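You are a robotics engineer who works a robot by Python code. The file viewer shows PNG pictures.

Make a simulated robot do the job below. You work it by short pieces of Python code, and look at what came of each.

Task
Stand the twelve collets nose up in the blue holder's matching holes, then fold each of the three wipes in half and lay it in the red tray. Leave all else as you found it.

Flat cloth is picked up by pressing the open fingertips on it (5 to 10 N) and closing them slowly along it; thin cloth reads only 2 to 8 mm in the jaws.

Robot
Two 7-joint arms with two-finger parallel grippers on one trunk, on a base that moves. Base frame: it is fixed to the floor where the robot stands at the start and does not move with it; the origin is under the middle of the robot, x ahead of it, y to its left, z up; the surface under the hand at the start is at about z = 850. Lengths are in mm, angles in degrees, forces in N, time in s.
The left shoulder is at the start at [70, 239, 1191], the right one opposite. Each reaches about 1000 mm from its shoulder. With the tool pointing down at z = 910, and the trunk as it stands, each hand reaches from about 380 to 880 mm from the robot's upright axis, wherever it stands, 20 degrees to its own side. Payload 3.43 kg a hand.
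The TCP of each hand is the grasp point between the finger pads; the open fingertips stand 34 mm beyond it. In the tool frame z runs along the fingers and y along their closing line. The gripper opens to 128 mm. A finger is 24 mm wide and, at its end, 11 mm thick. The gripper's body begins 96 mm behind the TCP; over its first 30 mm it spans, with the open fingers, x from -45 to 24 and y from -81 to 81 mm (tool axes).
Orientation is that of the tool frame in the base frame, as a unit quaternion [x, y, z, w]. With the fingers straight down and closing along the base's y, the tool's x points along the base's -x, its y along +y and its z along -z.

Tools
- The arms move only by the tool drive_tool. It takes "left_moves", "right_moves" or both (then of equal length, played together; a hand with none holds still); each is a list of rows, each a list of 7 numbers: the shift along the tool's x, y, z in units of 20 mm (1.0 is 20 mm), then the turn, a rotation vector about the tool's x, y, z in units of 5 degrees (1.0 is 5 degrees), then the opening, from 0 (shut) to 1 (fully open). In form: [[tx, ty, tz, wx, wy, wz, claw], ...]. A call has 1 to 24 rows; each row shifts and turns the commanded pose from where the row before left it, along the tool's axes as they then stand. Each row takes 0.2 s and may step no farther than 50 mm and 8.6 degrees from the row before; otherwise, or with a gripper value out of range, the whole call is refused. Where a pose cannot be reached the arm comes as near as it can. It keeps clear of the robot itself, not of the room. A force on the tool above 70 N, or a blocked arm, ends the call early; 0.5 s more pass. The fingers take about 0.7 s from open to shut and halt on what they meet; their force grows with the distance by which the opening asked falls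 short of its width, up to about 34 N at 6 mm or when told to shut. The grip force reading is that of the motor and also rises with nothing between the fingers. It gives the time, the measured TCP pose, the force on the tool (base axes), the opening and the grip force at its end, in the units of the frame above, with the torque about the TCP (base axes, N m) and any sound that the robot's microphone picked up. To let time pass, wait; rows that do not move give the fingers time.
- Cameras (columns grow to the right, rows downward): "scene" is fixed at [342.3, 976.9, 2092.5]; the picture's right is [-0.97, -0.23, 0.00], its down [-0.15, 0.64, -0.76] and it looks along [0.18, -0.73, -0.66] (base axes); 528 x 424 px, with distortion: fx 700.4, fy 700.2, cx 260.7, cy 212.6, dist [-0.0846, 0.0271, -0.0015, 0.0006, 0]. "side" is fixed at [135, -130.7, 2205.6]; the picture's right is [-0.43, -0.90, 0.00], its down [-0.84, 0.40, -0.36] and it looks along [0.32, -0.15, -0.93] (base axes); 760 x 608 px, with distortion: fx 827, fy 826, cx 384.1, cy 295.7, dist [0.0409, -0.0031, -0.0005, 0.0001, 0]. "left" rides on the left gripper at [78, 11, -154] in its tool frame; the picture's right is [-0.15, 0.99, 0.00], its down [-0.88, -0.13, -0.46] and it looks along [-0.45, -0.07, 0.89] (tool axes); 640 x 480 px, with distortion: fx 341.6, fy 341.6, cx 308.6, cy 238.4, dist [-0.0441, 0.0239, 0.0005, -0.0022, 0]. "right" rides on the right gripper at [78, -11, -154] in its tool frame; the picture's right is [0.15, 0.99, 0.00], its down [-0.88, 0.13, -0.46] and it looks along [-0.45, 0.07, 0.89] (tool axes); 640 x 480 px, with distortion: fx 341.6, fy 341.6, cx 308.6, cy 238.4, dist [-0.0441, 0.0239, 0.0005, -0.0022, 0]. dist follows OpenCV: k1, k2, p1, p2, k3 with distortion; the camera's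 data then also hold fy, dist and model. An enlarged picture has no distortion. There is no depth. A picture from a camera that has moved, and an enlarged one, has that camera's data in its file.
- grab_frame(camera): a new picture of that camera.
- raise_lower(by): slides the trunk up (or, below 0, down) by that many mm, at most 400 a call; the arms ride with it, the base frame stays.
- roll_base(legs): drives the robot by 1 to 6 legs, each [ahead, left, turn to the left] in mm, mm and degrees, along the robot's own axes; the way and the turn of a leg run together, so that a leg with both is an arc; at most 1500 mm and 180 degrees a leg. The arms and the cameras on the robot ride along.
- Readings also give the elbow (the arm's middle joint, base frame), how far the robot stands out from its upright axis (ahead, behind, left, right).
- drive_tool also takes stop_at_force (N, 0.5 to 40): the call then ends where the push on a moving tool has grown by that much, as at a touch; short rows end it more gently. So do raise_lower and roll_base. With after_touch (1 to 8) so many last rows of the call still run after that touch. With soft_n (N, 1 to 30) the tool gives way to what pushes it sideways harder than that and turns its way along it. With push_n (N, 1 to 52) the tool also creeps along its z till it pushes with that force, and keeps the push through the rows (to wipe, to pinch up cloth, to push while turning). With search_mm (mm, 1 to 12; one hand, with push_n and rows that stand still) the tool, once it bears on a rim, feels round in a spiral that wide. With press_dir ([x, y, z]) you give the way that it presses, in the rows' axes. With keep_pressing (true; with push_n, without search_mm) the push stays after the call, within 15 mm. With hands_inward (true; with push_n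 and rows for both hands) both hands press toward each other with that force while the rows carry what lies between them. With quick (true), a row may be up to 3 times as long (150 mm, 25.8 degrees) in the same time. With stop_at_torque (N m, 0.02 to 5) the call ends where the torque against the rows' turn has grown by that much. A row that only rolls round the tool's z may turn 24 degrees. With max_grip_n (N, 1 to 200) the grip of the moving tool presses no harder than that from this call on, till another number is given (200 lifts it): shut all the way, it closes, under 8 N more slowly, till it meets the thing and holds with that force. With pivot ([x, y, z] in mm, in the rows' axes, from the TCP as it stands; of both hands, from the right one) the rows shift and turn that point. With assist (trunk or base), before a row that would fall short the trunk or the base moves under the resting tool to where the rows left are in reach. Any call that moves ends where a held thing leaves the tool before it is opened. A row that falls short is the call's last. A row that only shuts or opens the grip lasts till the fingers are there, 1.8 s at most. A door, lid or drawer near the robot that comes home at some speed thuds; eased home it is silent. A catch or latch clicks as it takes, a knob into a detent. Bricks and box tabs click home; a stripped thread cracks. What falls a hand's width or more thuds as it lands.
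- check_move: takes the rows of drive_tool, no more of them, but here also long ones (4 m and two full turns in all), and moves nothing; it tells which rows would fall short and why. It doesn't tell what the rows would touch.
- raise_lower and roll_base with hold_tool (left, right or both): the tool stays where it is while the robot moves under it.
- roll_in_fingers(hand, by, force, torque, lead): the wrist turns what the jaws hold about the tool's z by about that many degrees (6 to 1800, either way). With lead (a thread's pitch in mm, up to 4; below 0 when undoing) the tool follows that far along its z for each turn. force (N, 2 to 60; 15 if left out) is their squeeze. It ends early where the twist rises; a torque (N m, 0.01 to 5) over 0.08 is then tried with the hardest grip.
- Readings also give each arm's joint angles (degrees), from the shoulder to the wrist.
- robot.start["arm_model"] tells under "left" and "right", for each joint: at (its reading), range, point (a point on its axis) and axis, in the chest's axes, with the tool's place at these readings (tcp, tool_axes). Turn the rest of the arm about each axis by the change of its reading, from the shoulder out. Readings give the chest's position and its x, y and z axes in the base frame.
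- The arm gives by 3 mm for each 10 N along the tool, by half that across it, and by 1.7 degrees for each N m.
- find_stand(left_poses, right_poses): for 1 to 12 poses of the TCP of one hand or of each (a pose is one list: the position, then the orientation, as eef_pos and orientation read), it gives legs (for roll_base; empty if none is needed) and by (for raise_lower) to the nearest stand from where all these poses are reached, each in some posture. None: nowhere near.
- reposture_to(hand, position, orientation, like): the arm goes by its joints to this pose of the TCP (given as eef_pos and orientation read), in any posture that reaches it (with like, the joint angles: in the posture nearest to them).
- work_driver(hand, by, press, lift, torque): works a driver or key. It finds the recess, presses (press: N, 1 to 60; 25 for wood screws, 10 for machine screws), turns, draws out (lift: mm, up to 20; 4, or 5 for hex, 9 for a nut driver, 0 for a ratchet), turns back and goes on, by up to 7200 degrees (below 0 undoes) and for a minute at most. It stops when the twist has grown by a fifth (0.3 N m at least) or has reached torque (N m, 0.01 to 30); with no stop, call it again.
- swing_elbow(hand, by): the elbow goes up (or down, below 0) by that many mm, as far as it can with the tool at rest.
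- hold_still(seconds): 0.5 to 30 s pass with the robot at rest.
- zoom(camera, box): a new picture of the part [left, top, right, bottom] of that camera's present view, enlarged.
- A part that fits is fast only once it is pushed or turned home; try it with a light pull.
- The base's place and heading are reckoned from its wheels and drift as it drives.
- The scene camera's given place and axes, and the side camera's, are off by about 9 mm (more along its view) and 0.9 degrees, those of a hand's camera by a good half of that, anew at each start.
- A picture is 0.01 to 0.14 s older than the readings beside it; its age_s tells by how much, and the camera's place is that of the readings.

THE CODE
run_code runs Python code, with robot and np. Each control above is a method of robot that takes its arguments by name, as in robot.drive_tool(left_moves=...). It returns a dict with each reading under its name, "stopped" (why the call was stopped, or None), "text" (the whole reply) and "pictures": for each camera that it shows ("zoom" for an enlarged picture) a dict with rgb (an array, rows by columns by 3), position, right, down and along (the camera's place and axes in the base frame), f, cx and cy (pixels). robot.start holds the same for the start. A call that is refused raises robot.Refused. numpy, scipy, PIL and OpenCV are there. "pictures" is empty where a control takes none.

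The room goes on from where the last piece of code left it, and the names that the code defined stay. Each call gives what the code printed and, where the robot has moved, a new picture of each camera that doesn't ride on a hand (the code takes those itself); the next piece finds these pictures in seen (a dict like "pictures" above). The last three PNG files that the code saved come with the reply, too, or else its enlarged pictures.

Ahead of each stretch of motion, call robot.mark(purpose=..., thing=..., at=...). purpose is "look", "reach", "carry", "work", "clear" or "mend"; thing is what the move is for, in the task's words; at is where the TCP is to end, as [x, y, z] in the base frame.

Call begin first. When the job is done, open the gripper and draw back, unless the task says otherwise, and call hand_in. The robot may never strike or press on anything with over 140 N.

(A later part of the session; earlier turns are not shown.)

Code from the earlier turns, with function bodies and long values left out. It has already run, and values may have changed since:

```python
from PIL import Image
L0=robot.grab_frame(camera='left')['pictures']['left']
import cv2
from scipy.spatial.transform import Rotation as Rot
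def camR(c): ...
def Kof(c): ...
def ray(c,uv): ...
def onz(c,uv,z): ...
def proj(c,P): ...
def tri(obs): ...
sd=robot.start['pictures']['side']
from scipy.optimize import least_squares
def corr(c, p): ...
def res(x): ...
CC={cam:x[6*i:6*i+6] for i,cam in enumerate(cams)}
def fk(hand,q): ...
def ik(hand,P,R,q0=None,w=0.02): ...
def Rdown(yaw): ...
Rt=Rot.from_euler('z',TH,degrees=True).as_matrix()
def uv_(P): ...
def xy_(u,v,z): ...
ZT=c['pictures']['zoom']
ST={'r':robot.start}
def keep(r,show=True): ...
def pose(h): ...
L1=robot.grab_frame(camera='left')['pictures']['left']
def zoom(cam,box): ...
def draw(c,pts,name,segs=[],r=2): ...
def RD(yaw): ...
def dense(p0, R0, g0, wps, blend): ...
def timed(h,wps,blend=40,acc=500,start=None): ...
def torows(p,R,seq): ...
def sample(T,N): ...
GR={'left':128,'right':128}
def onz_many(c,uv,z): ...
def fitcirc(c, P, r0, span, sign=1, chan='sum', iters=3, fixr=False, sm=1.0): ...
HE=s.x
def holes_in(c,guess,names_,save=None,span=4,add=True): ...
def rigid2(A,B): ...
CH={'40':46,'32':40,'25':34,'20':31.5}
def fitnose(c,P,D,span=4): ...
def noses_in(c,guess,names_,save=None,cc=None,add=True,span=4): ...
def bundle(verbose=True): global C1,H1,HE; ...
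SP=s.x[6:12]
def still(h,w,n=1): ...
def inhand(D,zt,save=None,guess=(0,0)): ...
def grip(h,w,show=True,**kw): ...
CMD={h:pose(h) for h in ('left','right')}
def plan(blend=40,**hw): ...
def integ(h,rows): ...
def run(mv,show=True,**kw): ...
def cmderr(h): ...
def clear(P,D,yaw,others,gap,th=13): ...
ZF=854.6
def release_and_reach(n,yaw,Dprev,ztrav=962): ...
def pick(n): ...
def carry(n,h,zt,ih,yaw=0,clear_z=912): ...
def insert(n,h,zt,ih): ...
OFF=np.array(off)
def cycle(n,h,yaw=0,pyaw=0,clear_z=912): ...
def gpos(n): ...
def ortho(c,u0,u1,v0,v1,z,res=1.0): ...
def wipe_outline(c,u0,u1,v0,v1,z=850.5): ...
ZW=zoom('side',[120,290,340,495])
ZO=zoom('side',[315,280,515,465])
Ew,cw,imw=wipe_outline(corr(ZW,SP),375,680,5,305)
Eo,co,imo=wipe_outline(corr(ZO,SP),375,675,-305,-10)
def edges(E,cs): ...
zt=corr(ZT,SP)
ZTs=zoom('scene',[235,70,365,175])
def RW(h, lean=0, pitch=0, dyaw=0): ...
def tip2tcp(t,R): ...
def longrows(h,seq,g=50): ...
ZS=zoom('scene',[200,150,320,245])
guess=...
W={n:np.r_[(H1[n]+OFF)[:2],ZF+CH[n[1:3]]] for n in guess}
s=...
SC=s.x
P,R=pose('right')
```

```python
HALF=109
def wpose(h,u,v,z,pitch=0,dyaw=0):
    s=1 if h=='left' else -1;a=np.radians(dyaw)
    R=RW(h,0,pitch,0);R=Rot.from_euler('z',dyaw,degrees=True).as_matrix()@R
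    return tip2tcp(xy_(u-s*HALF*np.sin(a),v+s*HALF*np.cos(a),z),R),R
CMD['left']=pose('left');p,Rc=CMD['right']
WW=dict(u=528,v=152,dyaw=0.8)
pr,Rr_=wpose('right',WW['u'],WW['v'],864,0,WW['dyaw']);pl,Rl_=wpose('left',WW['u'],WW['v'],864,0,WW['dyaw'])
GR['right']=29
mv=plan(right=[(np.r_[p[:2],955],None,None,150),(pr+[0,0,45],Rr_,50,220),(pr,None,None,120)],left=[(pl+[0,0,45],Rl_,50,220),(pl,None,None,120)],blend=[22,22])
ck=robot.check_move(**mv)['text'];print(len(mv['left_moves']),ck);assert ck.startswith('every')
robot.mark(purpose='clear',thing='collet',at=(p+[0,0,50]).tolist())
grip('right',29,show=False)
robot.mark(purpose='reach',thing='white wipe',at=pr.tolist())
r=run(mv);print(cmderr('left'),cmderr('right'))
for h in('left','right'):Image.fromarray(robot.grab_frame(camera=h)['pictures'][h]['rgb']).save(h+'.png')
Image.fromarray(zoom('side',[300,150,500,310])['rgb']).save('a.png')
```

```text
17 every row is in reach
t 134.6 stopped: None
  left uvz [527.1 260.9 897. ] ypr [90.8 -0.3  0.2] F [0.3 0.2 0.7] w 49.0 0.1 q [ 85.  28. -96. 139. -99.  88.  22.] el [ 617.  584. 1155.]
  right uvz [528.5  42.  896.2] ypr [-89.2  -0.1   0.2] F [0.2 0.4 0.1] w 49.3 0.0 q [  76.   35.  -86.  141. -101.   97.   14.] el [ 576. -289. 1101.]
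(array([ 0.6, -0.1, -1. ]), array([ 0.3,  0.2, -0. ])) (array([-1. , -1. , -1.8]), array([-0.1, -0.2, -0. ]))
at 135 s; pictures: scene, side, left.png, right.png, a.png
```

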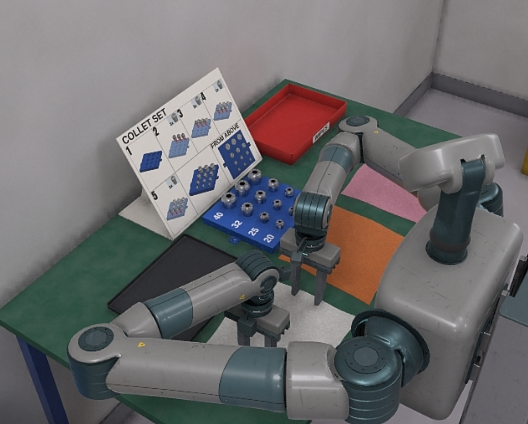

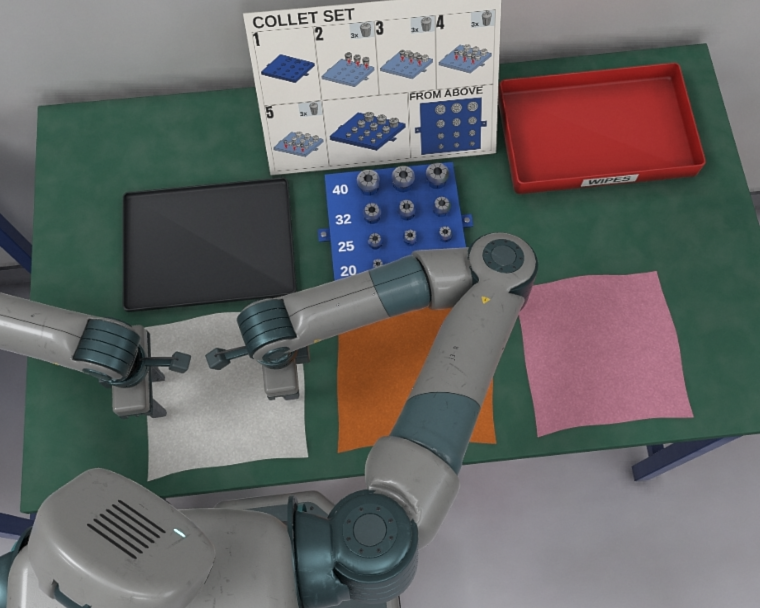

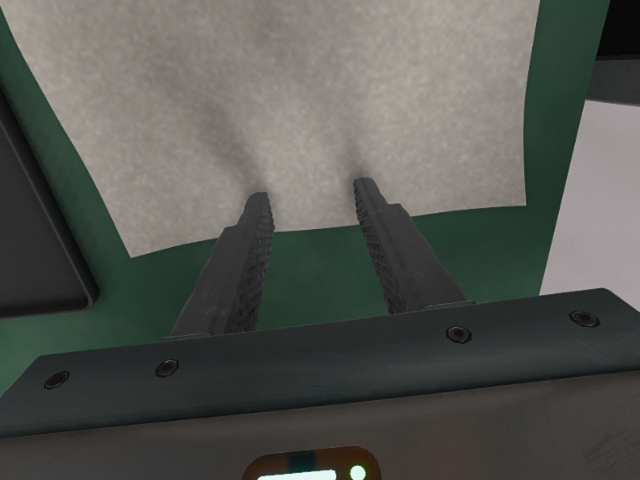

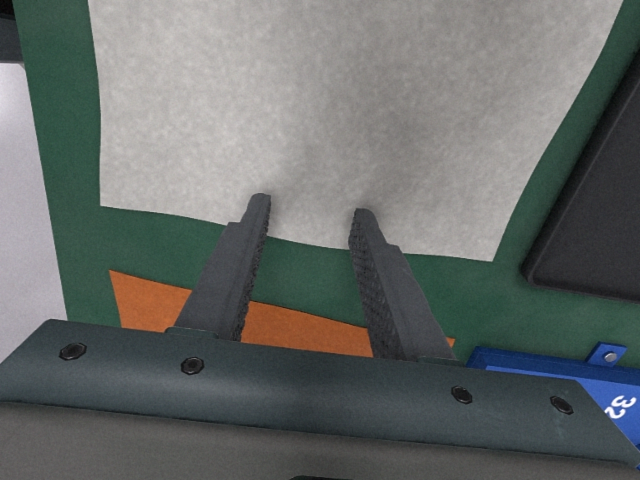

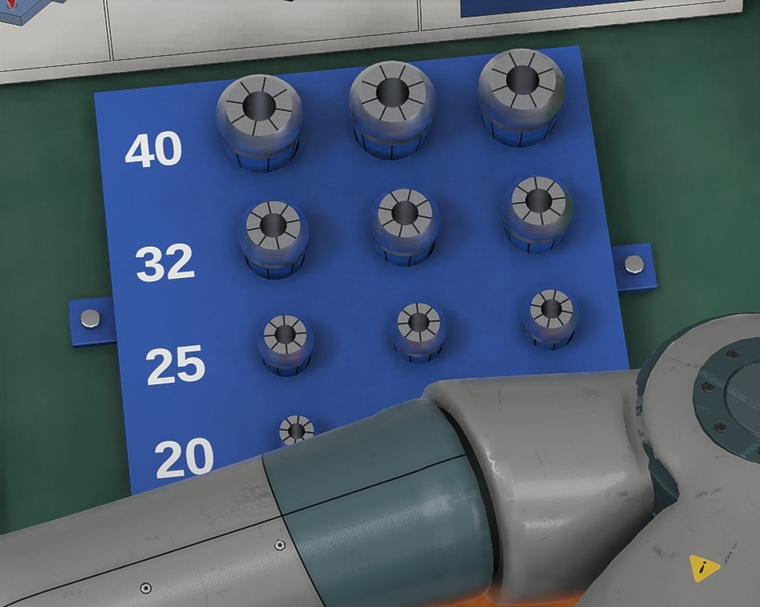

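```python
cr=corr(robot.grab_frame(camera='right')['pictures']['right'],HE);cl=corr(robot.grab_frame(camera='left')['pictures']['left'],CC['left'])
print([uv_(onz(cr,p,850)) for p in[(100,206),(493,262)]],[uv_(onz(cl,p,850)) for p in[(132,257),(526,205)]])
def pinch(w0=50,N=7,ztip=852.5):
    mv=plan(**{h:[(CMD[h][0]+[0,0,ztip+34-pose(h)[0][2]],None,None,40)] for h in('left','right')})
    r=run(mv,show=False,stop_at_force=5);print('down',r['stopped'],[ (uv_(pose(h)[0]),r[h+'_wrist_force']) for h in('left','right')])
    ws=[w0,w0,w0]+list(np.arange(w0-5,9,-5))+[5,0,0]
    rows=[[0,0,0,0,0,0,float(w)/128] for w in ws]
    r=run({'left_moves':rows,'right_moves':rows},push_n=N);return r
robot.mark(purpose='reach',thing='white wipe',at=(pr-[0,0,14]).tolist())
r=pinch();print(r['text'])
for h in('left','right'):Image.fromarray(robot.grab_frame(camera=h)['pictures'][h]['rgb']).save(h+'.png')
Image.fromarray(zoom('side',[100,290,340,495])['rgb']).save('a.png')
```

```text
[array([395.8,  23.8, 850. ]), array([657.2,  26.7, 850. ])] [array([651.4, 287.5, 850. ]), array([387. , 285.3, 850. ])]
down None [(array([527.4, 261. , 886.4]), [0.2, 0.3, 0.8]), (array([528.9,  42.8, 886.6]), [-0.5, -0.3, -0.2])]
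t 137.7 stopped: stopped in row 6 (left hand): the held thing left the tool; the commanded pose is now the measured one
  left uvz [526.7 260.6 886.1] ypr [90.8 -0.1 -0.2] F [0.6 0.3 1.5] w 35.7 0.1 q [  85.   28.  -98.  139. -101.   87.   23.] el [ 617.  584. 1149.]
  right uvz [529.4  42.7 885.4] ypr [-89.1  -0.2  -0.1] F [-0.8  0.9  1. ] w 32.9 0.8 q [  74.   35.  -86.  140. -102.   97.   13.] el [ 574. -290. 1093.]
clock: 137.7
left_eef_pos: [582.7, 76.0, 886.1]
left_orientation: [-0.587, 0.809, -0.001, 0.002]
left_wrist_force: [0.6, 0.3, 1.5]
left_mean force: [0.62, 0.49, 5.99]
left_ft_torque: [-0.01, 0.08, 0.0]
left_grip_width: 35.7
left_grip_force: 0.1
left_joint angles: [84.6, 28.4, -97.9, 139.0, -101.4, 87.0, 22.7]
left_elbow: [773.0, 353.0, 1149.0]
right_eef_pos: [514.7, -131.1, 885.4]
right_orientation: [0.809, 0.588, -0.002, 0.0]
right_wrist_force: [-0.8, 0.9, 1.0]
right_mean force: [-0.87, 0.09, 6.24]
right_ft_torque: [-0.03, 0.0, 0.0]
right_grip_width: 32.9
right_grip_force: 0.8
right_joint angles: [74.3, 35.2, -86.3, 140.5, -102.4, 96.6, 12.7]
right_elbow: [449.0, -460.0, 1093.0]
left joints allow a turn about the tool's z of: [200.0, -150.0]
right joints allow a turn about the tool's z of: [160.0, -190.0]
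trunk travel left (down, up): [-671.0, 269.0]
robot x, y, heading: [204.2, 117.3, -19.6]
stands out: [540.0, 300.0, 490.0, 530.0]
chest position: [204.9, 113.7, 1190.2]
chest axes: [[0.9426, -0.3339, -0.0037], [0.3339, 0.9426, 0.0001], [0.0035, -0.0013, 1.0]]
stopped in row 6 (left hand): the held thing left the tool; the commanded pose is now the measured one
at 138 s; pictures: scene, side, left.png, right.png, a.png
```

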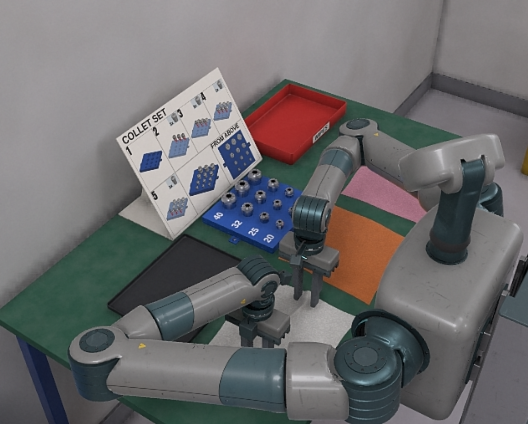

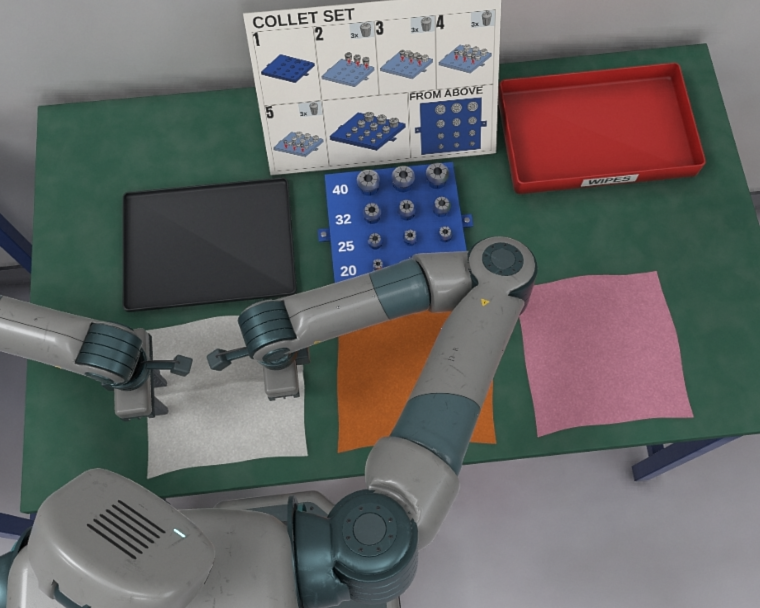

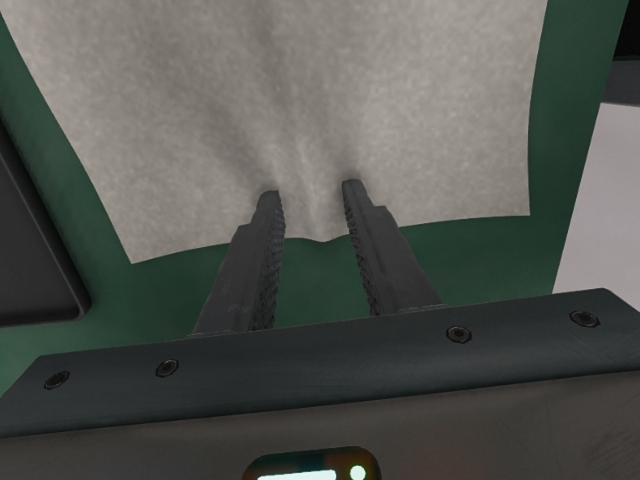

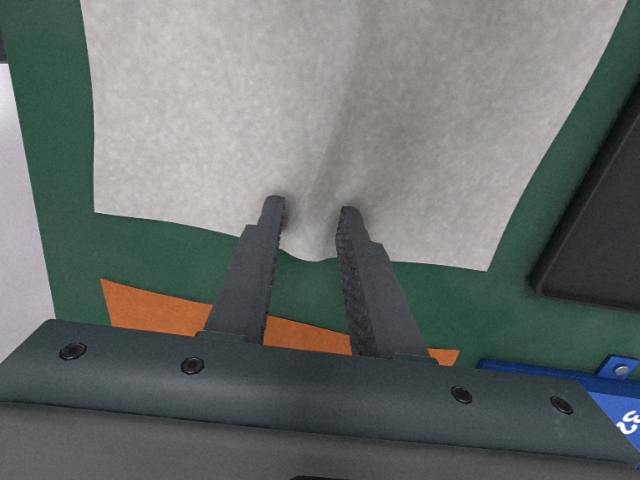

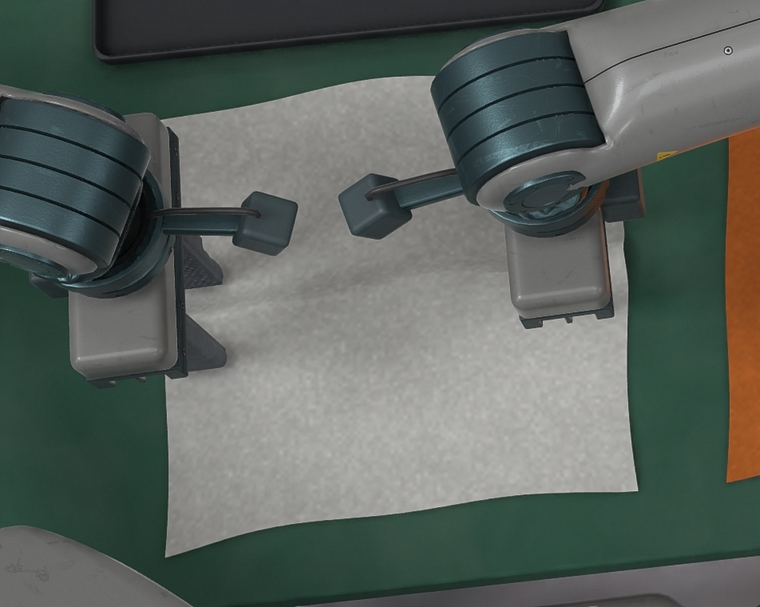

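```python
mv={h+'_moves':[[0,0,0,0,0,0,w/128] for w in [ST['r'][h+'_grip_width']]*2+[28,22,16,10,4,0,0]] for h in('left','right')}
r=run(mv,push_n=7);print(r['left_mean force'] if 'left_mean force' in r else '')
def pics(box=[100,290,340,495]):
    for h in('left','right'):Image.fromarray(robot.grab_frame(camera=h)['pictures'][h]['rgb']).save(h+'.png')
    Image.fromarray(zoom('side',box)['rgb']).save('a.png')
pics()
```

```text
t 140.5 stopped: stopped in row 6 (right hand): the held thing left the tool; the commanded pose is now the measured one
  left uvz [526.8 260.3 886.2] ypr [90.8 -0.3 -0. ] F [0.5 0.5 1.1] w 7.3 0.1 q [  85.   28.  -98.  139. -101.   87.   23.] el [ 618.  582. 1149.]
  right uvz [529.4  43.  885.7] ypr [-88.9  -0.2  -0.1] F [-1.3  0.4  1.1] w 7.7 3.3 q [  74.   35.  -86.  140. -102.   97.   13.] el [ 574. -290. 1093.]
[0.27, -0.15, 6.88]
at 141 s; pictures: scene, side, left.png, right.png, a.png
```

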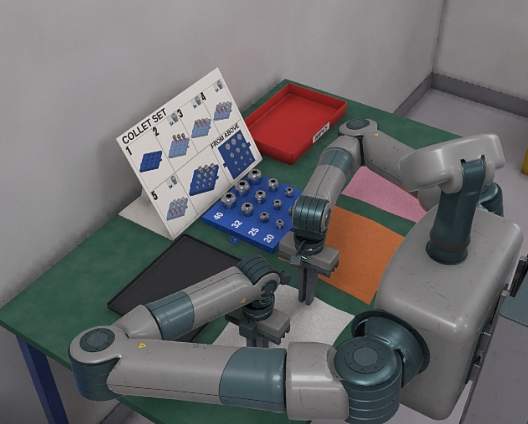

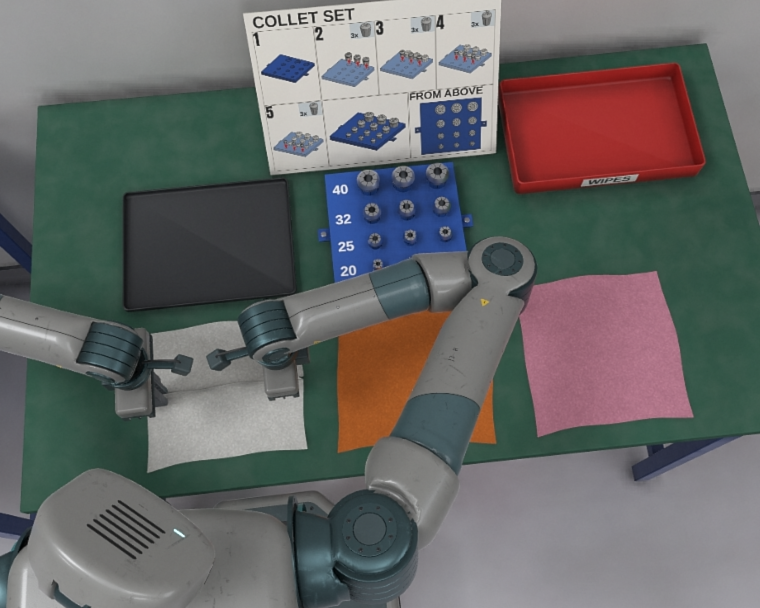

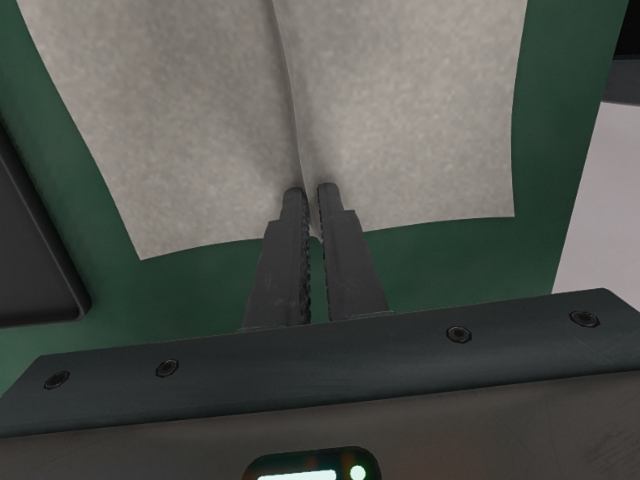

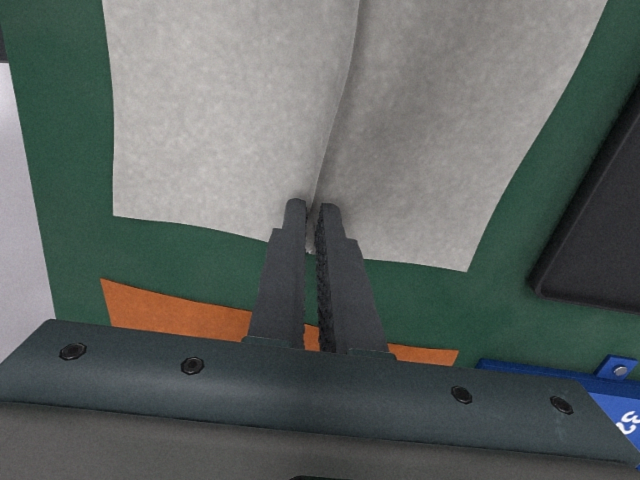

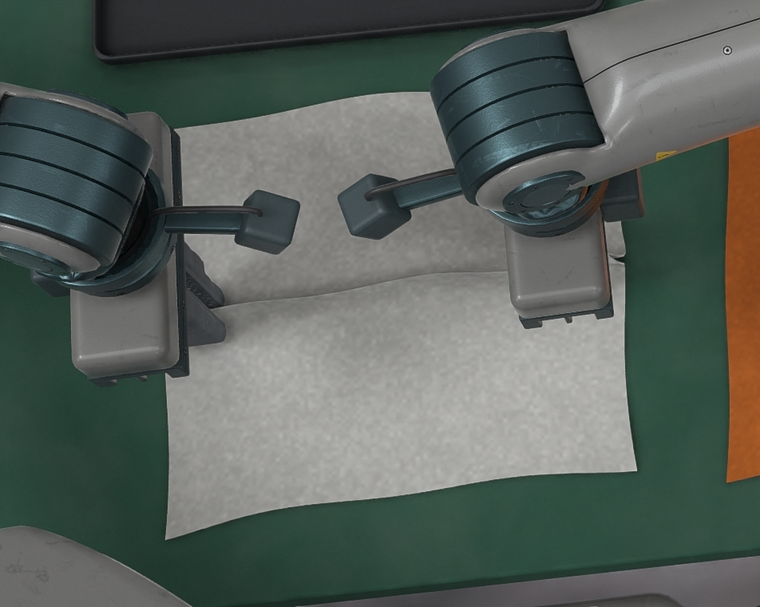

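```python
r=run({h+'_moves':still(h,0) for h in('left','right')})
cr=corr(robot.grab_frame(camera='right')['pictures']['right'],HE);cl=corr(robot.grab_frame(camera='left')['pictures']['left'],CC['left'])
def corner(c,uv):
    g=cv2.GaussianBlur(c['rgb'][...,0].astype(np.float32),(0,0),1);p=np.array([[uv]],np.float32)
    cv2.cornerSubPix(g,p,(6,6),(-1,-1),(3,30,.01));return p[0,0]
print([uv_(onz(cr,corner(cr,p),851)) for p in[(114,215),(467,270)]],[uv_(onz(cl,corner(cl,p),851)) for p in[(141,259),(513,216)]])
Image.fromarray(zoom('right',[250,150,370,290])['rgb']).save('a.png');Image.fromarray(zoom('left',[250,140,370,280])['rgb']).save('b.png')
```

```text
t 141.3 stopped: None
  left uvz [526.8 260.5 886.1] ypr [90.8 -0.2  0.1] F [-1.  -1.7  1.8] w 2.4 33.2 q [  84.   28.  -98.  139. -101.   87.   22.] el [ 617.  583. 1149.]
  right uvz [529.2  43.  885.4] ypr [-89.1   0.    0. ] F [1.3 1.3 2. ] w 2.4 33.6 q [  74.   35.  -86.  141. -103.   96.   13.] el [ 573. -290. 1092.]
[array([413.3,  24.1, 851. ]), array([634.5,  25.3, 851. ])] [array([638.3, 281.4, 851. ]), array([401.9, 284.5, 851. ])]
at 141 s; pictures: scene, side, a.png, b.png
```

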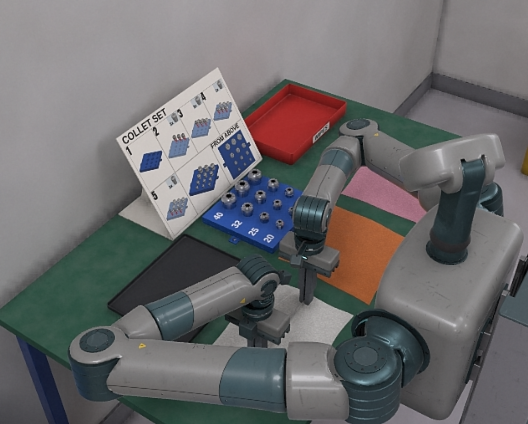

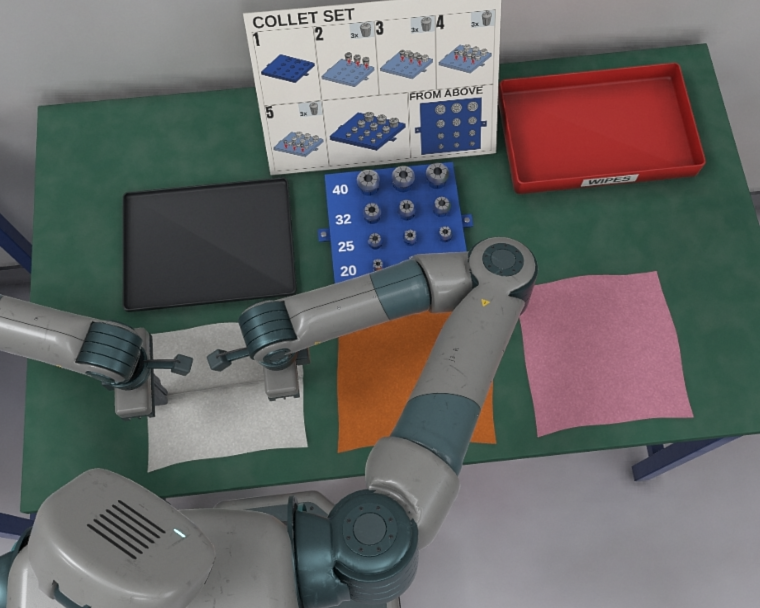

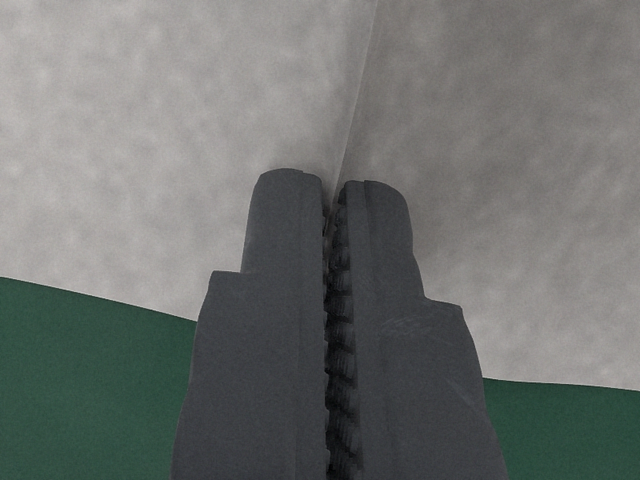

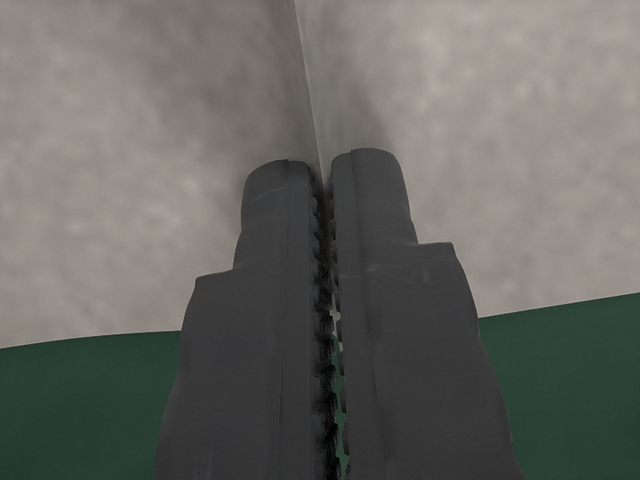

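```python
def both(wps,blend=30):
    # wps: (u,v,z of the fingertips' middle, pitch, dyaw, opening, speed)
    return plan(blend=blend,**{h:[(*wpose(h,u,v,z,pt,dy),g,sp) for u,v,z,pt,dy,g,sp in wps] for h in('left','right')})
CMD={h:pose(h) for h in('left','right')}
mv=both([(535,152,915,0,.6,0,110),(590,152,1035,0,0,0,130)],blend=40)
ck=robot.check_move(**mv)['text'];print(len(mv['left_moves']),ck);assert ck.startswith('every')
robot.mark(purpose='work',thing='white wipe',at=wpose('right',590,152,1035)[0].tolist())
r=run(mv);print(cmderr('left'),cmderr('right'))
pics()
Image.fromarray(zoom('scene',[170,200,380,370])['rgb']).save('a.png')
```

```text
9 every row is in reach
t 143.7 stopped: None
  left uvz [ 589.4  261.  1068.6] ypr [90.2  0.3 -0.2] F [ 0.2 -0.5 -0.1] w 2.4 33.7 q [102.  30. -83. 128. -74.  93.   9.] el [ 604.  599. 1276.]
  right uvz [ 590.    43.3 1068.8] ypr [-90.1   0.2  -0. ] F [-0.3  1.  -0.8] w 2.4 33.6 q [ 96.  35. -76. 129. -75. 100.   6.] el [ 585. -288. 1238.]
(array([-0.6,  0. , -0.4]), array([-0.3, -0.2,  0.2])) (array([-0. ,  0.3, -0.2]), array([ 0.2,  0. , -0.1]))
at 145 s; pictures: scene, side, left.png, right.png, a.png
```

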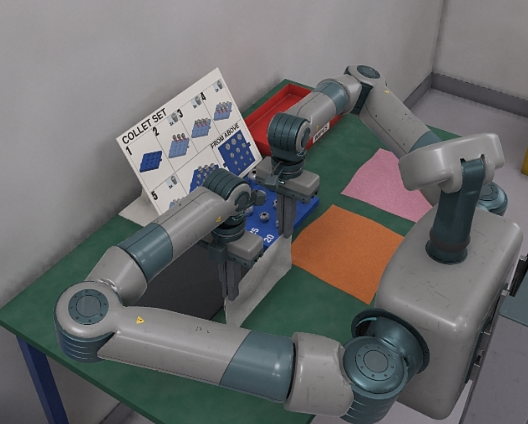

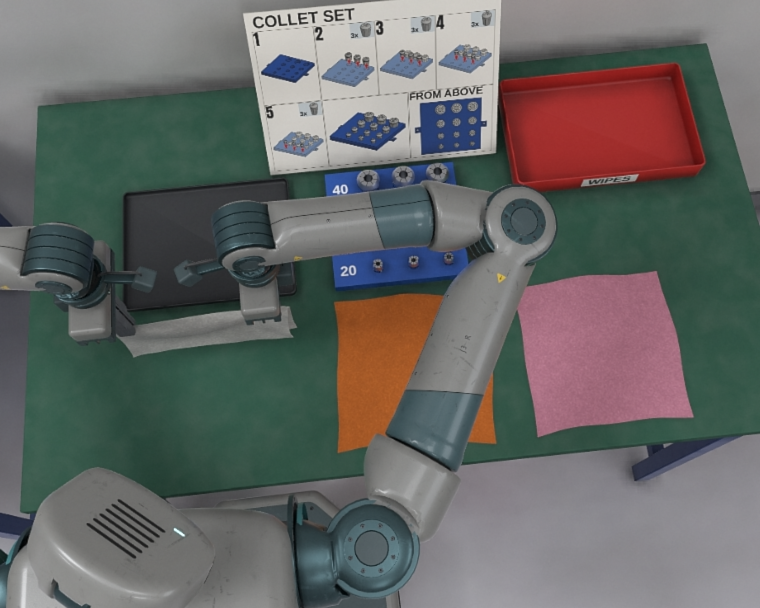

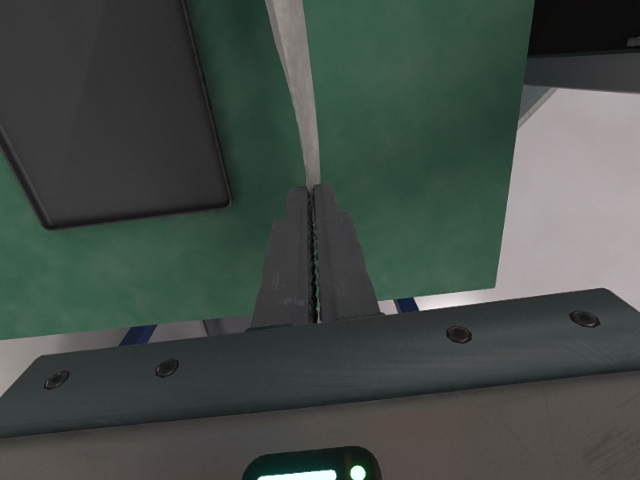

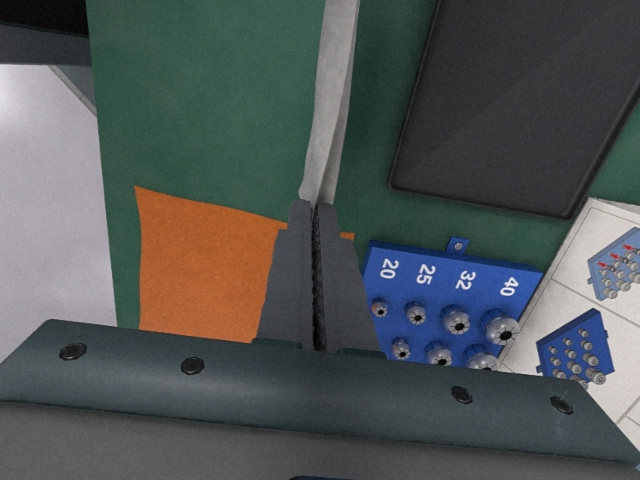

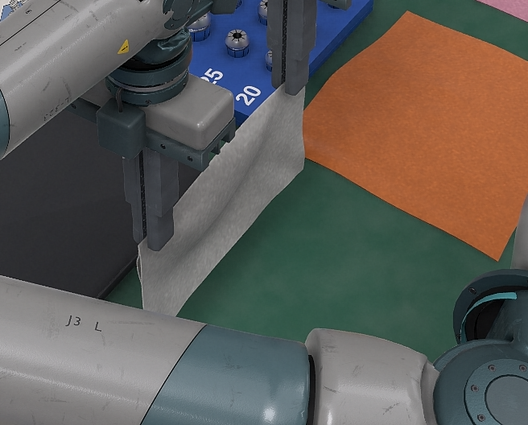

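```python
def base_uv():
    x,y,h=ST['r']['robot x, y, heading'];return uv_([x,y,0])[:2],h
def roll_to(u,v,head=-19.5):
    x,y,h=ST['r']['robot x, y, heading'];d=Rot.from_euler('z',-h,degrees=True).apply(xy_(u,v,0)-[x,y,0])
    old={k:pose(k) for k in('left','right')}
    r=keep(robot.roll_base(legs=[[float(d[0]),float(d[1]),0]]))
    for k in old:
        p,R=pose(k);dR=R@old[k][1].T;CMD[k]=(p+dR@(CMD[k][0]-old[k][0]),dR@CMD[k][1])
    print('base',base_uv());return r
print(base_uv())
robot.mark(purpose='carry',thing='white wipe',at=wpose('right',573,-525,1035)[0].tolist())
r=roll_to(138,-500)
pics([480,40,730,220])
```

```text
(array([155.2, 177.1]), -19.6)
t 148.5 stopped: None
  left uvz [ 576.7 -413.9 1068.5] ypr [89.9 -0.1 -0.3] F [ 0.1 -0.6 -0.1] w 2.4 34.2 q [102.  30. -84. 128. -74.  94.   9.] el [ 594.  -79. 1278.]
  right uvz [ 576.8 -630.9 1068.9] ypr [-90.3  -0.2  -0.1] F [-0.4  0.8 -0.8] w 2.4 34.1 q [ 96.  34. -76. 129. -75. 100.   6.] el [ 570. -962. 1238.]
base (array([ 138.3, -497. ]), -20.2)
at 149 s; pictures: scene, side, left.png, right.png, a.png
```

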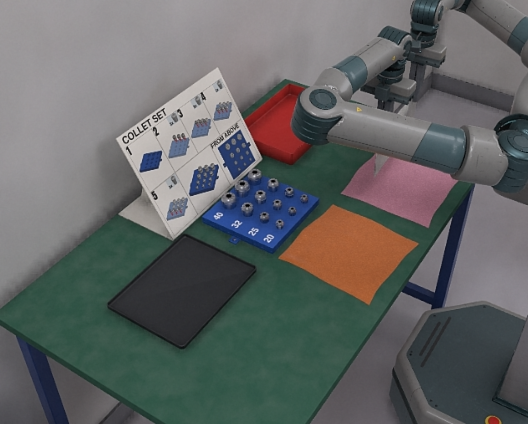

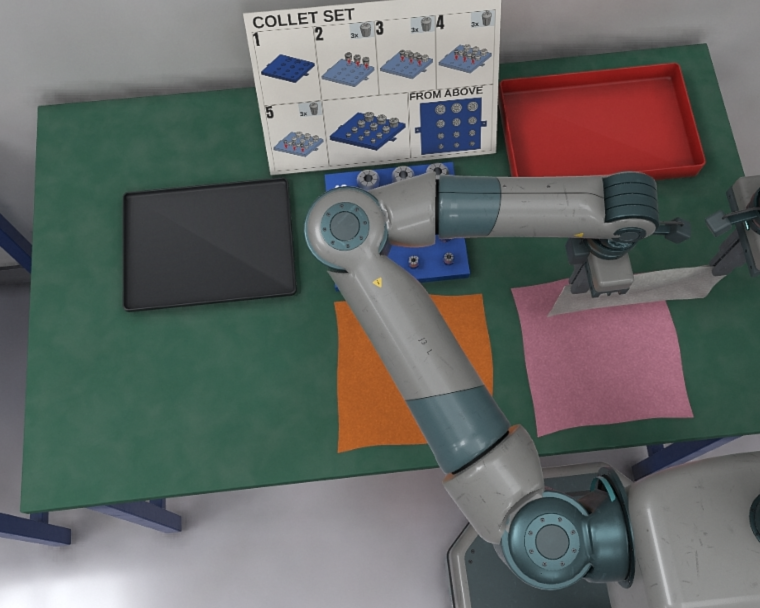

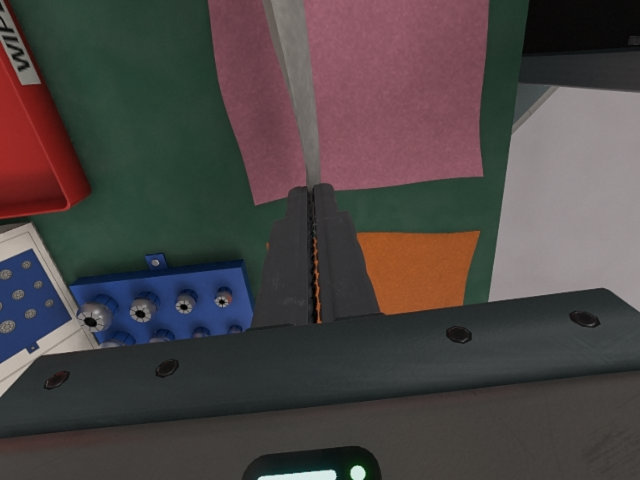

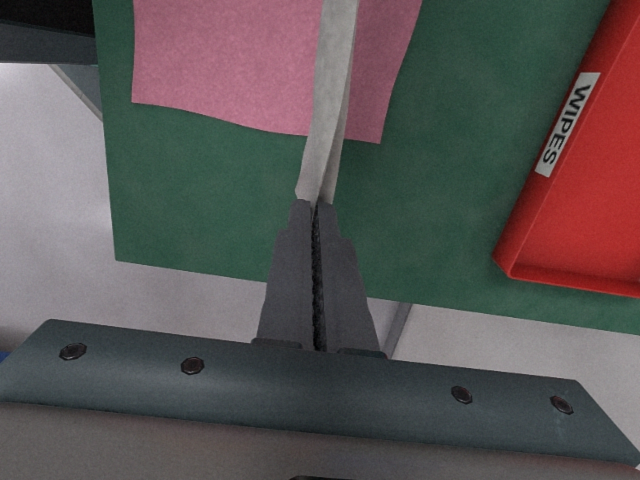

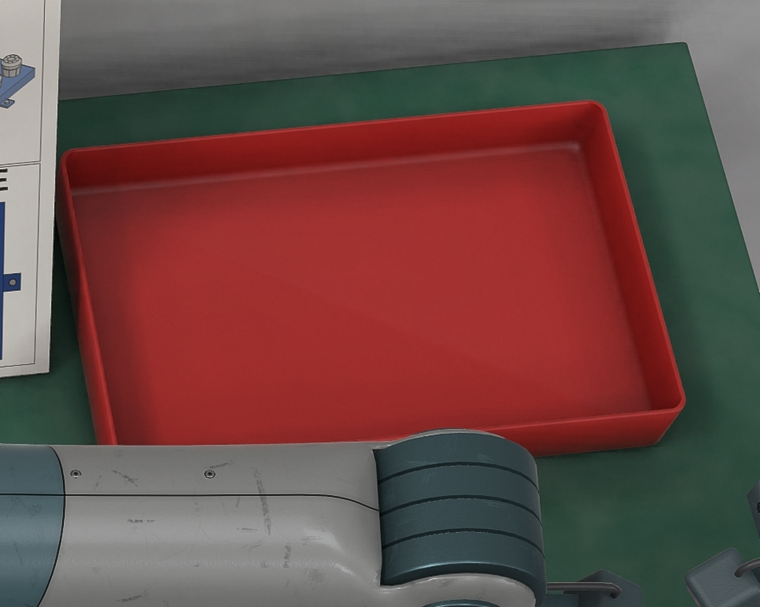

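```python
lp={'20c':(117,194),'40c':(169,181),'25c':(249,154),'25b':(295,165),'25a':(274,219),'20b':(311,202),'32b':(289,264),'40a':(247,302),'20a':(320,298)}
P0=np.array(robot.start['left_eef_pos']);R0_=Rdown(0)
fl=[((11.7,-64,34),(201,202)),((-11.7,-64,34),(211,237)),((11.7,64,34),(423,169.5)),((-11.7,64,34),(423,205))]
s=least_squares(lambda p:np.r_[np.concatenate([proj(corr(L1,p),C1[n])[0]-lp[n] for n in lp]),np.concatenate([proj(corr(L0,p),P0+R0_@np.array(X))[0]-uv for X,uv in fl]),p/[3,3,3,.35,.35,.35]],CC['left']);HEL=s.x;print(HEL,s.fun)
# wipe corners and tray in the first stand's frame
WP={}
for nm,c,uv in [('pFL',sd,(512,288)),('pFR',sd,(657,271)),('pNL',sd,(538,437)),('pNR',sd,(693,417)),('oNR',sd,(496,443)),('oNL',sd,(338,452)),('oFL',sd,(335,302)),('oFR',sd,(483,294))]:
    WP[nm]=onz(corr(c,SP),uv,851)
cr=corr(robot.grab_frame(camera='right')['pictures']['right'],HE);cl=corr(robot.grab_frame(camera='left')['pictures']['left'],HEL)
A=[];B=[]
for nm,c,uv in [('pNR',cr,(132,101)),('pFR',cr,(380,143)),('pFL',cl,(255,205)),('pNL',cl,(483,176)),('oNR',cl,(479,231))]:
    q=onz(c,corner(c,uv),851);print(nm,uv_(WP[nm]),uv_(q));A.append(WP[nm][:2]);B.append(q[:2])
for n,uv in (('h20c',(223,298)),('h40c',(92,318))):
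    q=onz(cl,uv,ZF+CH[n[1:3]]);print(n,uv_(H1[n]),uv_(q));A.append(H1[n][:2]);B.append(q[:2])
Rr,tt,ang=rigid2(np.array(A),np.array(B));print(ang)
def now(P): return np.r_[Rr@P[:2]+tt,P[2]]
for zz in (885,890,895,900):print(zz,uv_(now(onz(zt,(683,408),zz))),uv_(onz(cr,(511,277),zz)))
TR=[onz(zt,p,892) for p in [(62,150),(604,100),(688,409),(118,464)]]
print([uv_(now(p)) for p in TR])
```

```text
[-4.4  3.8  4.4 -0.3  0.3  0.4] [ 0.6 -0.3 -0.5 -0.3 -0.2  1.8  0.1  0.5  0.1  0.2  0.2 -0.2  0.6 -0.8  0.3 -0.7  0.   0.4 -0.8 -0.8  0.4 -0.3 -0.2 -1.  -0.2  2.  -1.5  1.3  1.5 -0.9  0.9
  1.1]
pNR [ 385.6 -610.8  851. ] [ 385.8 -609.4  851. ]
pFR [ 646.8 -614.3  851. ] [ 646.8 -612.5  851. ]
pFL [ 647.1 -356.8  851. ] [ 652.2 -348.3  851. ]
pNL [ 383.7 -352.6  851. ] [ 390.3 -344.4  851. ]
oNR [ 382.4 -282.7  851. ] [ 388.4 -275.4  851. ]
h20c [ 705.9 -251.8  867.3] [ 709.2 -249.3  886.1]
h40c [ 865.8 -254.4  867.3] [ 869.6 -254.   900.6]
-0.6086799198873076
885 [ 826.6 -731.6  885. ] [ 832.9 -734.   885. ]
890 [ 824.1 -729.1  890. ] [ 828.9 -731.3  890. ]
895 [ 821.6 -726.6  895. ] [ 824.9 -728.6  895. ]
900 [ 819.1 -724.1  900. ] [ 820.9 -725.8  900. ]
[array([1048.8, -400. ,  892. ]), array([1038.8, -737.1,  892. ]), array([ 822. , -730.8,  892. ]), array([ 831.9, -393.1,  892. ])]
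at 149 s; pictures: none, as the robot has not moved
```

```python
TV=-565;TD=-1.3
appr=[(800,TV+10,1048,15,TD,0,200),(1010,TV,1040,25,TD,0,170),(1012,TV,990,25,TD,0,90)]
lay=[(997,TV,966,26,TD,0,70),(897,TV,868,40,TD,0,80)]
mv=both(appr,blend=[80,30]);print(len(mv['left_moves']))
ck=robot.check_move(**mv)['text'];print(ck)
full={h+'_moves':torows(*CMD[h],[(*wpose(h,u,v,z,pt,dy),0) for u,v,z,pt,dy,g,sp in appr+lay]) for h in('left','right')}
ck2=robot.check_move(**full)['text'];print(ck2);assert ck.startswith('every') and ck2.startswith('every')
robot.mark(purpose='carry',thing='white wipe',at=wpose('right',897,TV,868,40,TD)[0].tolist())
r=run(mv);print(cmderr('left'),cmderr('right'))
pics([480,20,730,220]);Image.fromarray(zoom('scene',[225,30,385,175])['rgb']).save('a.png')
```

```text
16
every row is in reach
every row is in reach
t 152.8 stopped: None
  left uvz [1000.1 -455.6 1022.6] ypr [ 88.8   0.4 -25.2] F [-1.  -0.4  0.1] w 2.4 33.8 q [  94.   10.  -90.   56. -105.   75.  -42.] el [ 641. -227. 1223.]
  right uvz [ 995.7 -674.1 1020.8] ypr [-91.1   0.1  25. ] F [-1.7  1.3  0.3] w 2.4 33.8 q [  92.   21.  -85.   63. -108.   77.  -46.] el [ 615. -868. 1207.]
(array([-0. ,  0.1,  1.8]), array([-0.4, -0.2,  0.1])) (array([ 0.6, -0.5, -0. ]), array([ 0.1, -0. ,  0.2]))
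at 154 s; pictures: scene, side, left.png, right.png, a.png
```

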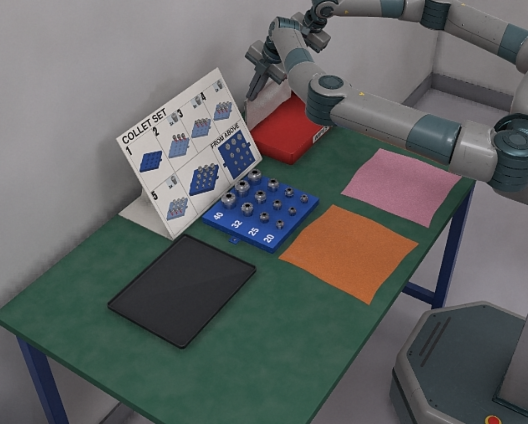

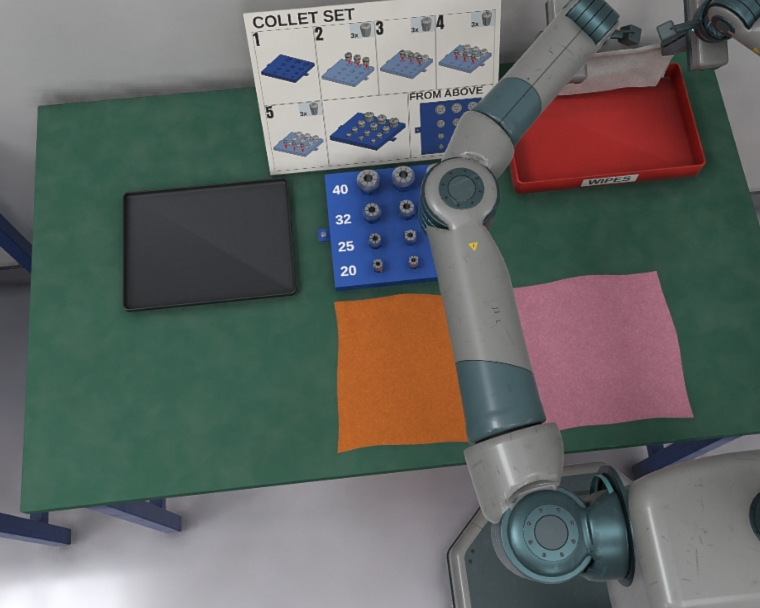

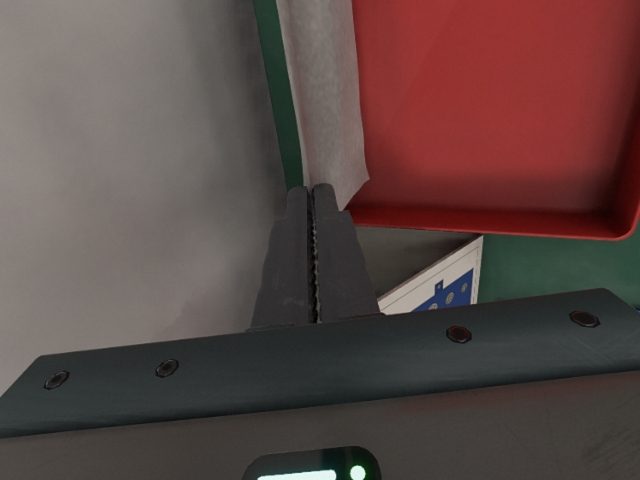

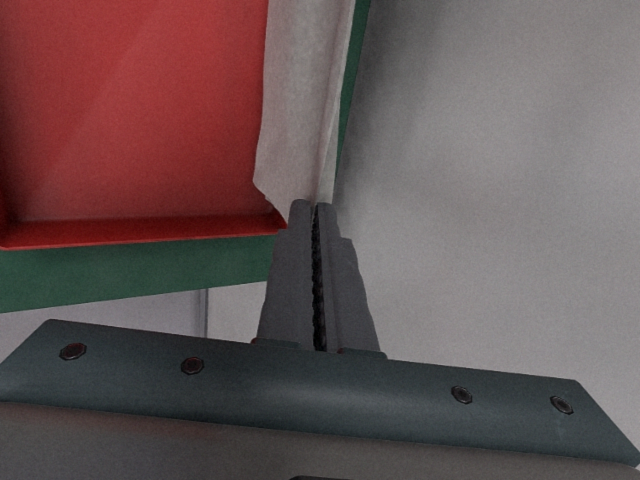

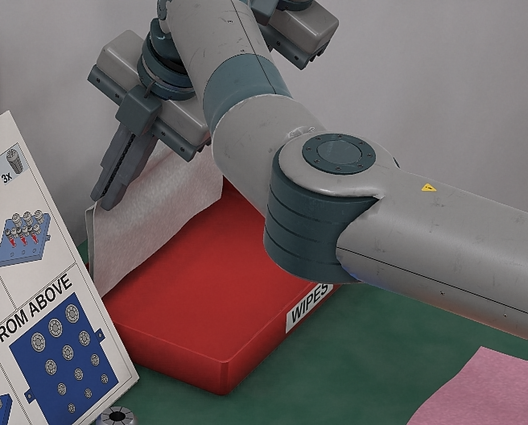

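```python
Za=zoom('scene',[225,75,313,150]);Zb=zoom('side',[540,20,700,140])
cr=corr(robot.grab_frame(camera='right')['pictures']['right'],HE);cl=corr(robot.grab_frame(camera='left')['pictures']['left'],HEL)
for zz in (860,870,880):print(zz,uv_(onz(cr,(253,181),zz)),uv_(onz(cl,(369,179),zz)),uv_(now(onz(corr(seen['side'],SP),(656,85),zz))))
print(uv_(onz(cr,(0,249),898)),uv_(onz(cr,(275,232),898)),uv_(onz(cl,(633,237),898)),uv_(onz(cl,(356,225),898)))
```

```text
860 [1012.5 -694.7  860. ] [1021.  -424.5  860. ] [1017.3 -697.9  860. ]
870 [1009.3 -691.2  870. ] [1017.9 -427.9  870. ] [1011.  -693.3  870. ]
880 [1006.  -687.7  880. ] [1014.7 -431.3  880. ] [1004.7 -688.6  880. ]
[ 830.4 -726.1  898. ] [1023.9 -729.6  898. ] [ 833.7 -394.6  898. ] [1024.8 -395.   898. ]
at 154 s; pictures: 216_zoom.png, 217_zoom.png
```

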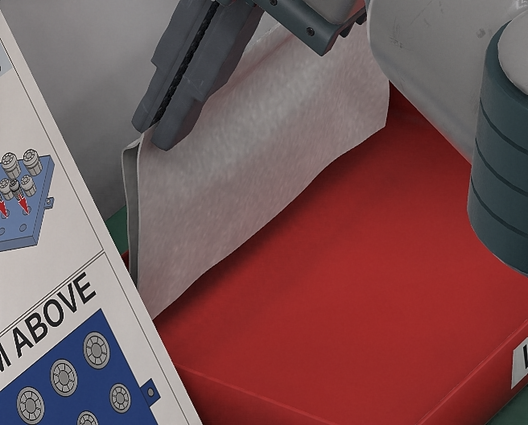

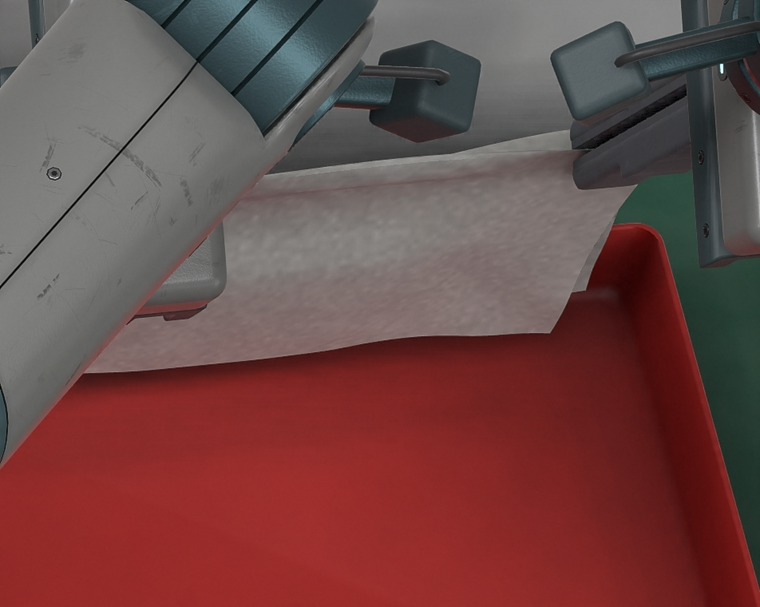

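```python
TV=-562
lay=[(1008,TV,967,26,TD,0,70),(978,TV,953,29,TD,0,80),(894,TV,870,40,TD,0,80)]
mv=both(lay,blend=12);print(len(mv['left_moves']))
ck=robot.check_move(**mv)['text'];print(ck);assert ck.startswith('every')
robot.mark(purpose='carry',thing='white wipe',at=wpose('right',894,TV,870,40,TD)[0].tolist())
r=run(mv);print(cmderr('left'),cmderr('right'))
pics([480,20,730,220]);Image.fromarray(zoom('scene',[235,70,355,170])['rgb']).save('a.png')
```

```text
13
every row is in reach
t 157.4 stopped: None
  left uvz [ 874.4 -453.   897.3] ypr [ 88.8   0.2 -40.3] F [-0.3  0.6  0.1] w 2.4 34.1 q [  84.   23. -100.   99. -138.   74.   -2.] el [ 621. -131. 1147.]
  right uvz [ 869.4 -670.2  896.3] ypr [-91.4   0.3  39.9] F [-2.7 -0.2 -0.2] w 2.4 33.8 q [  79.   35.  -92.  105. -140.   73.  -11.] el [ 563. -967. 1119.]
(array([-0.2, -0.5,  1.3]), array([-0.2, -0.3,  0.1])) (array([-0.3,  0.2,  0.3]), array([ 0.3,  0.1, -0.1]))
at 157 s; pictures: scene, side, left.png, right.png, a.png
```

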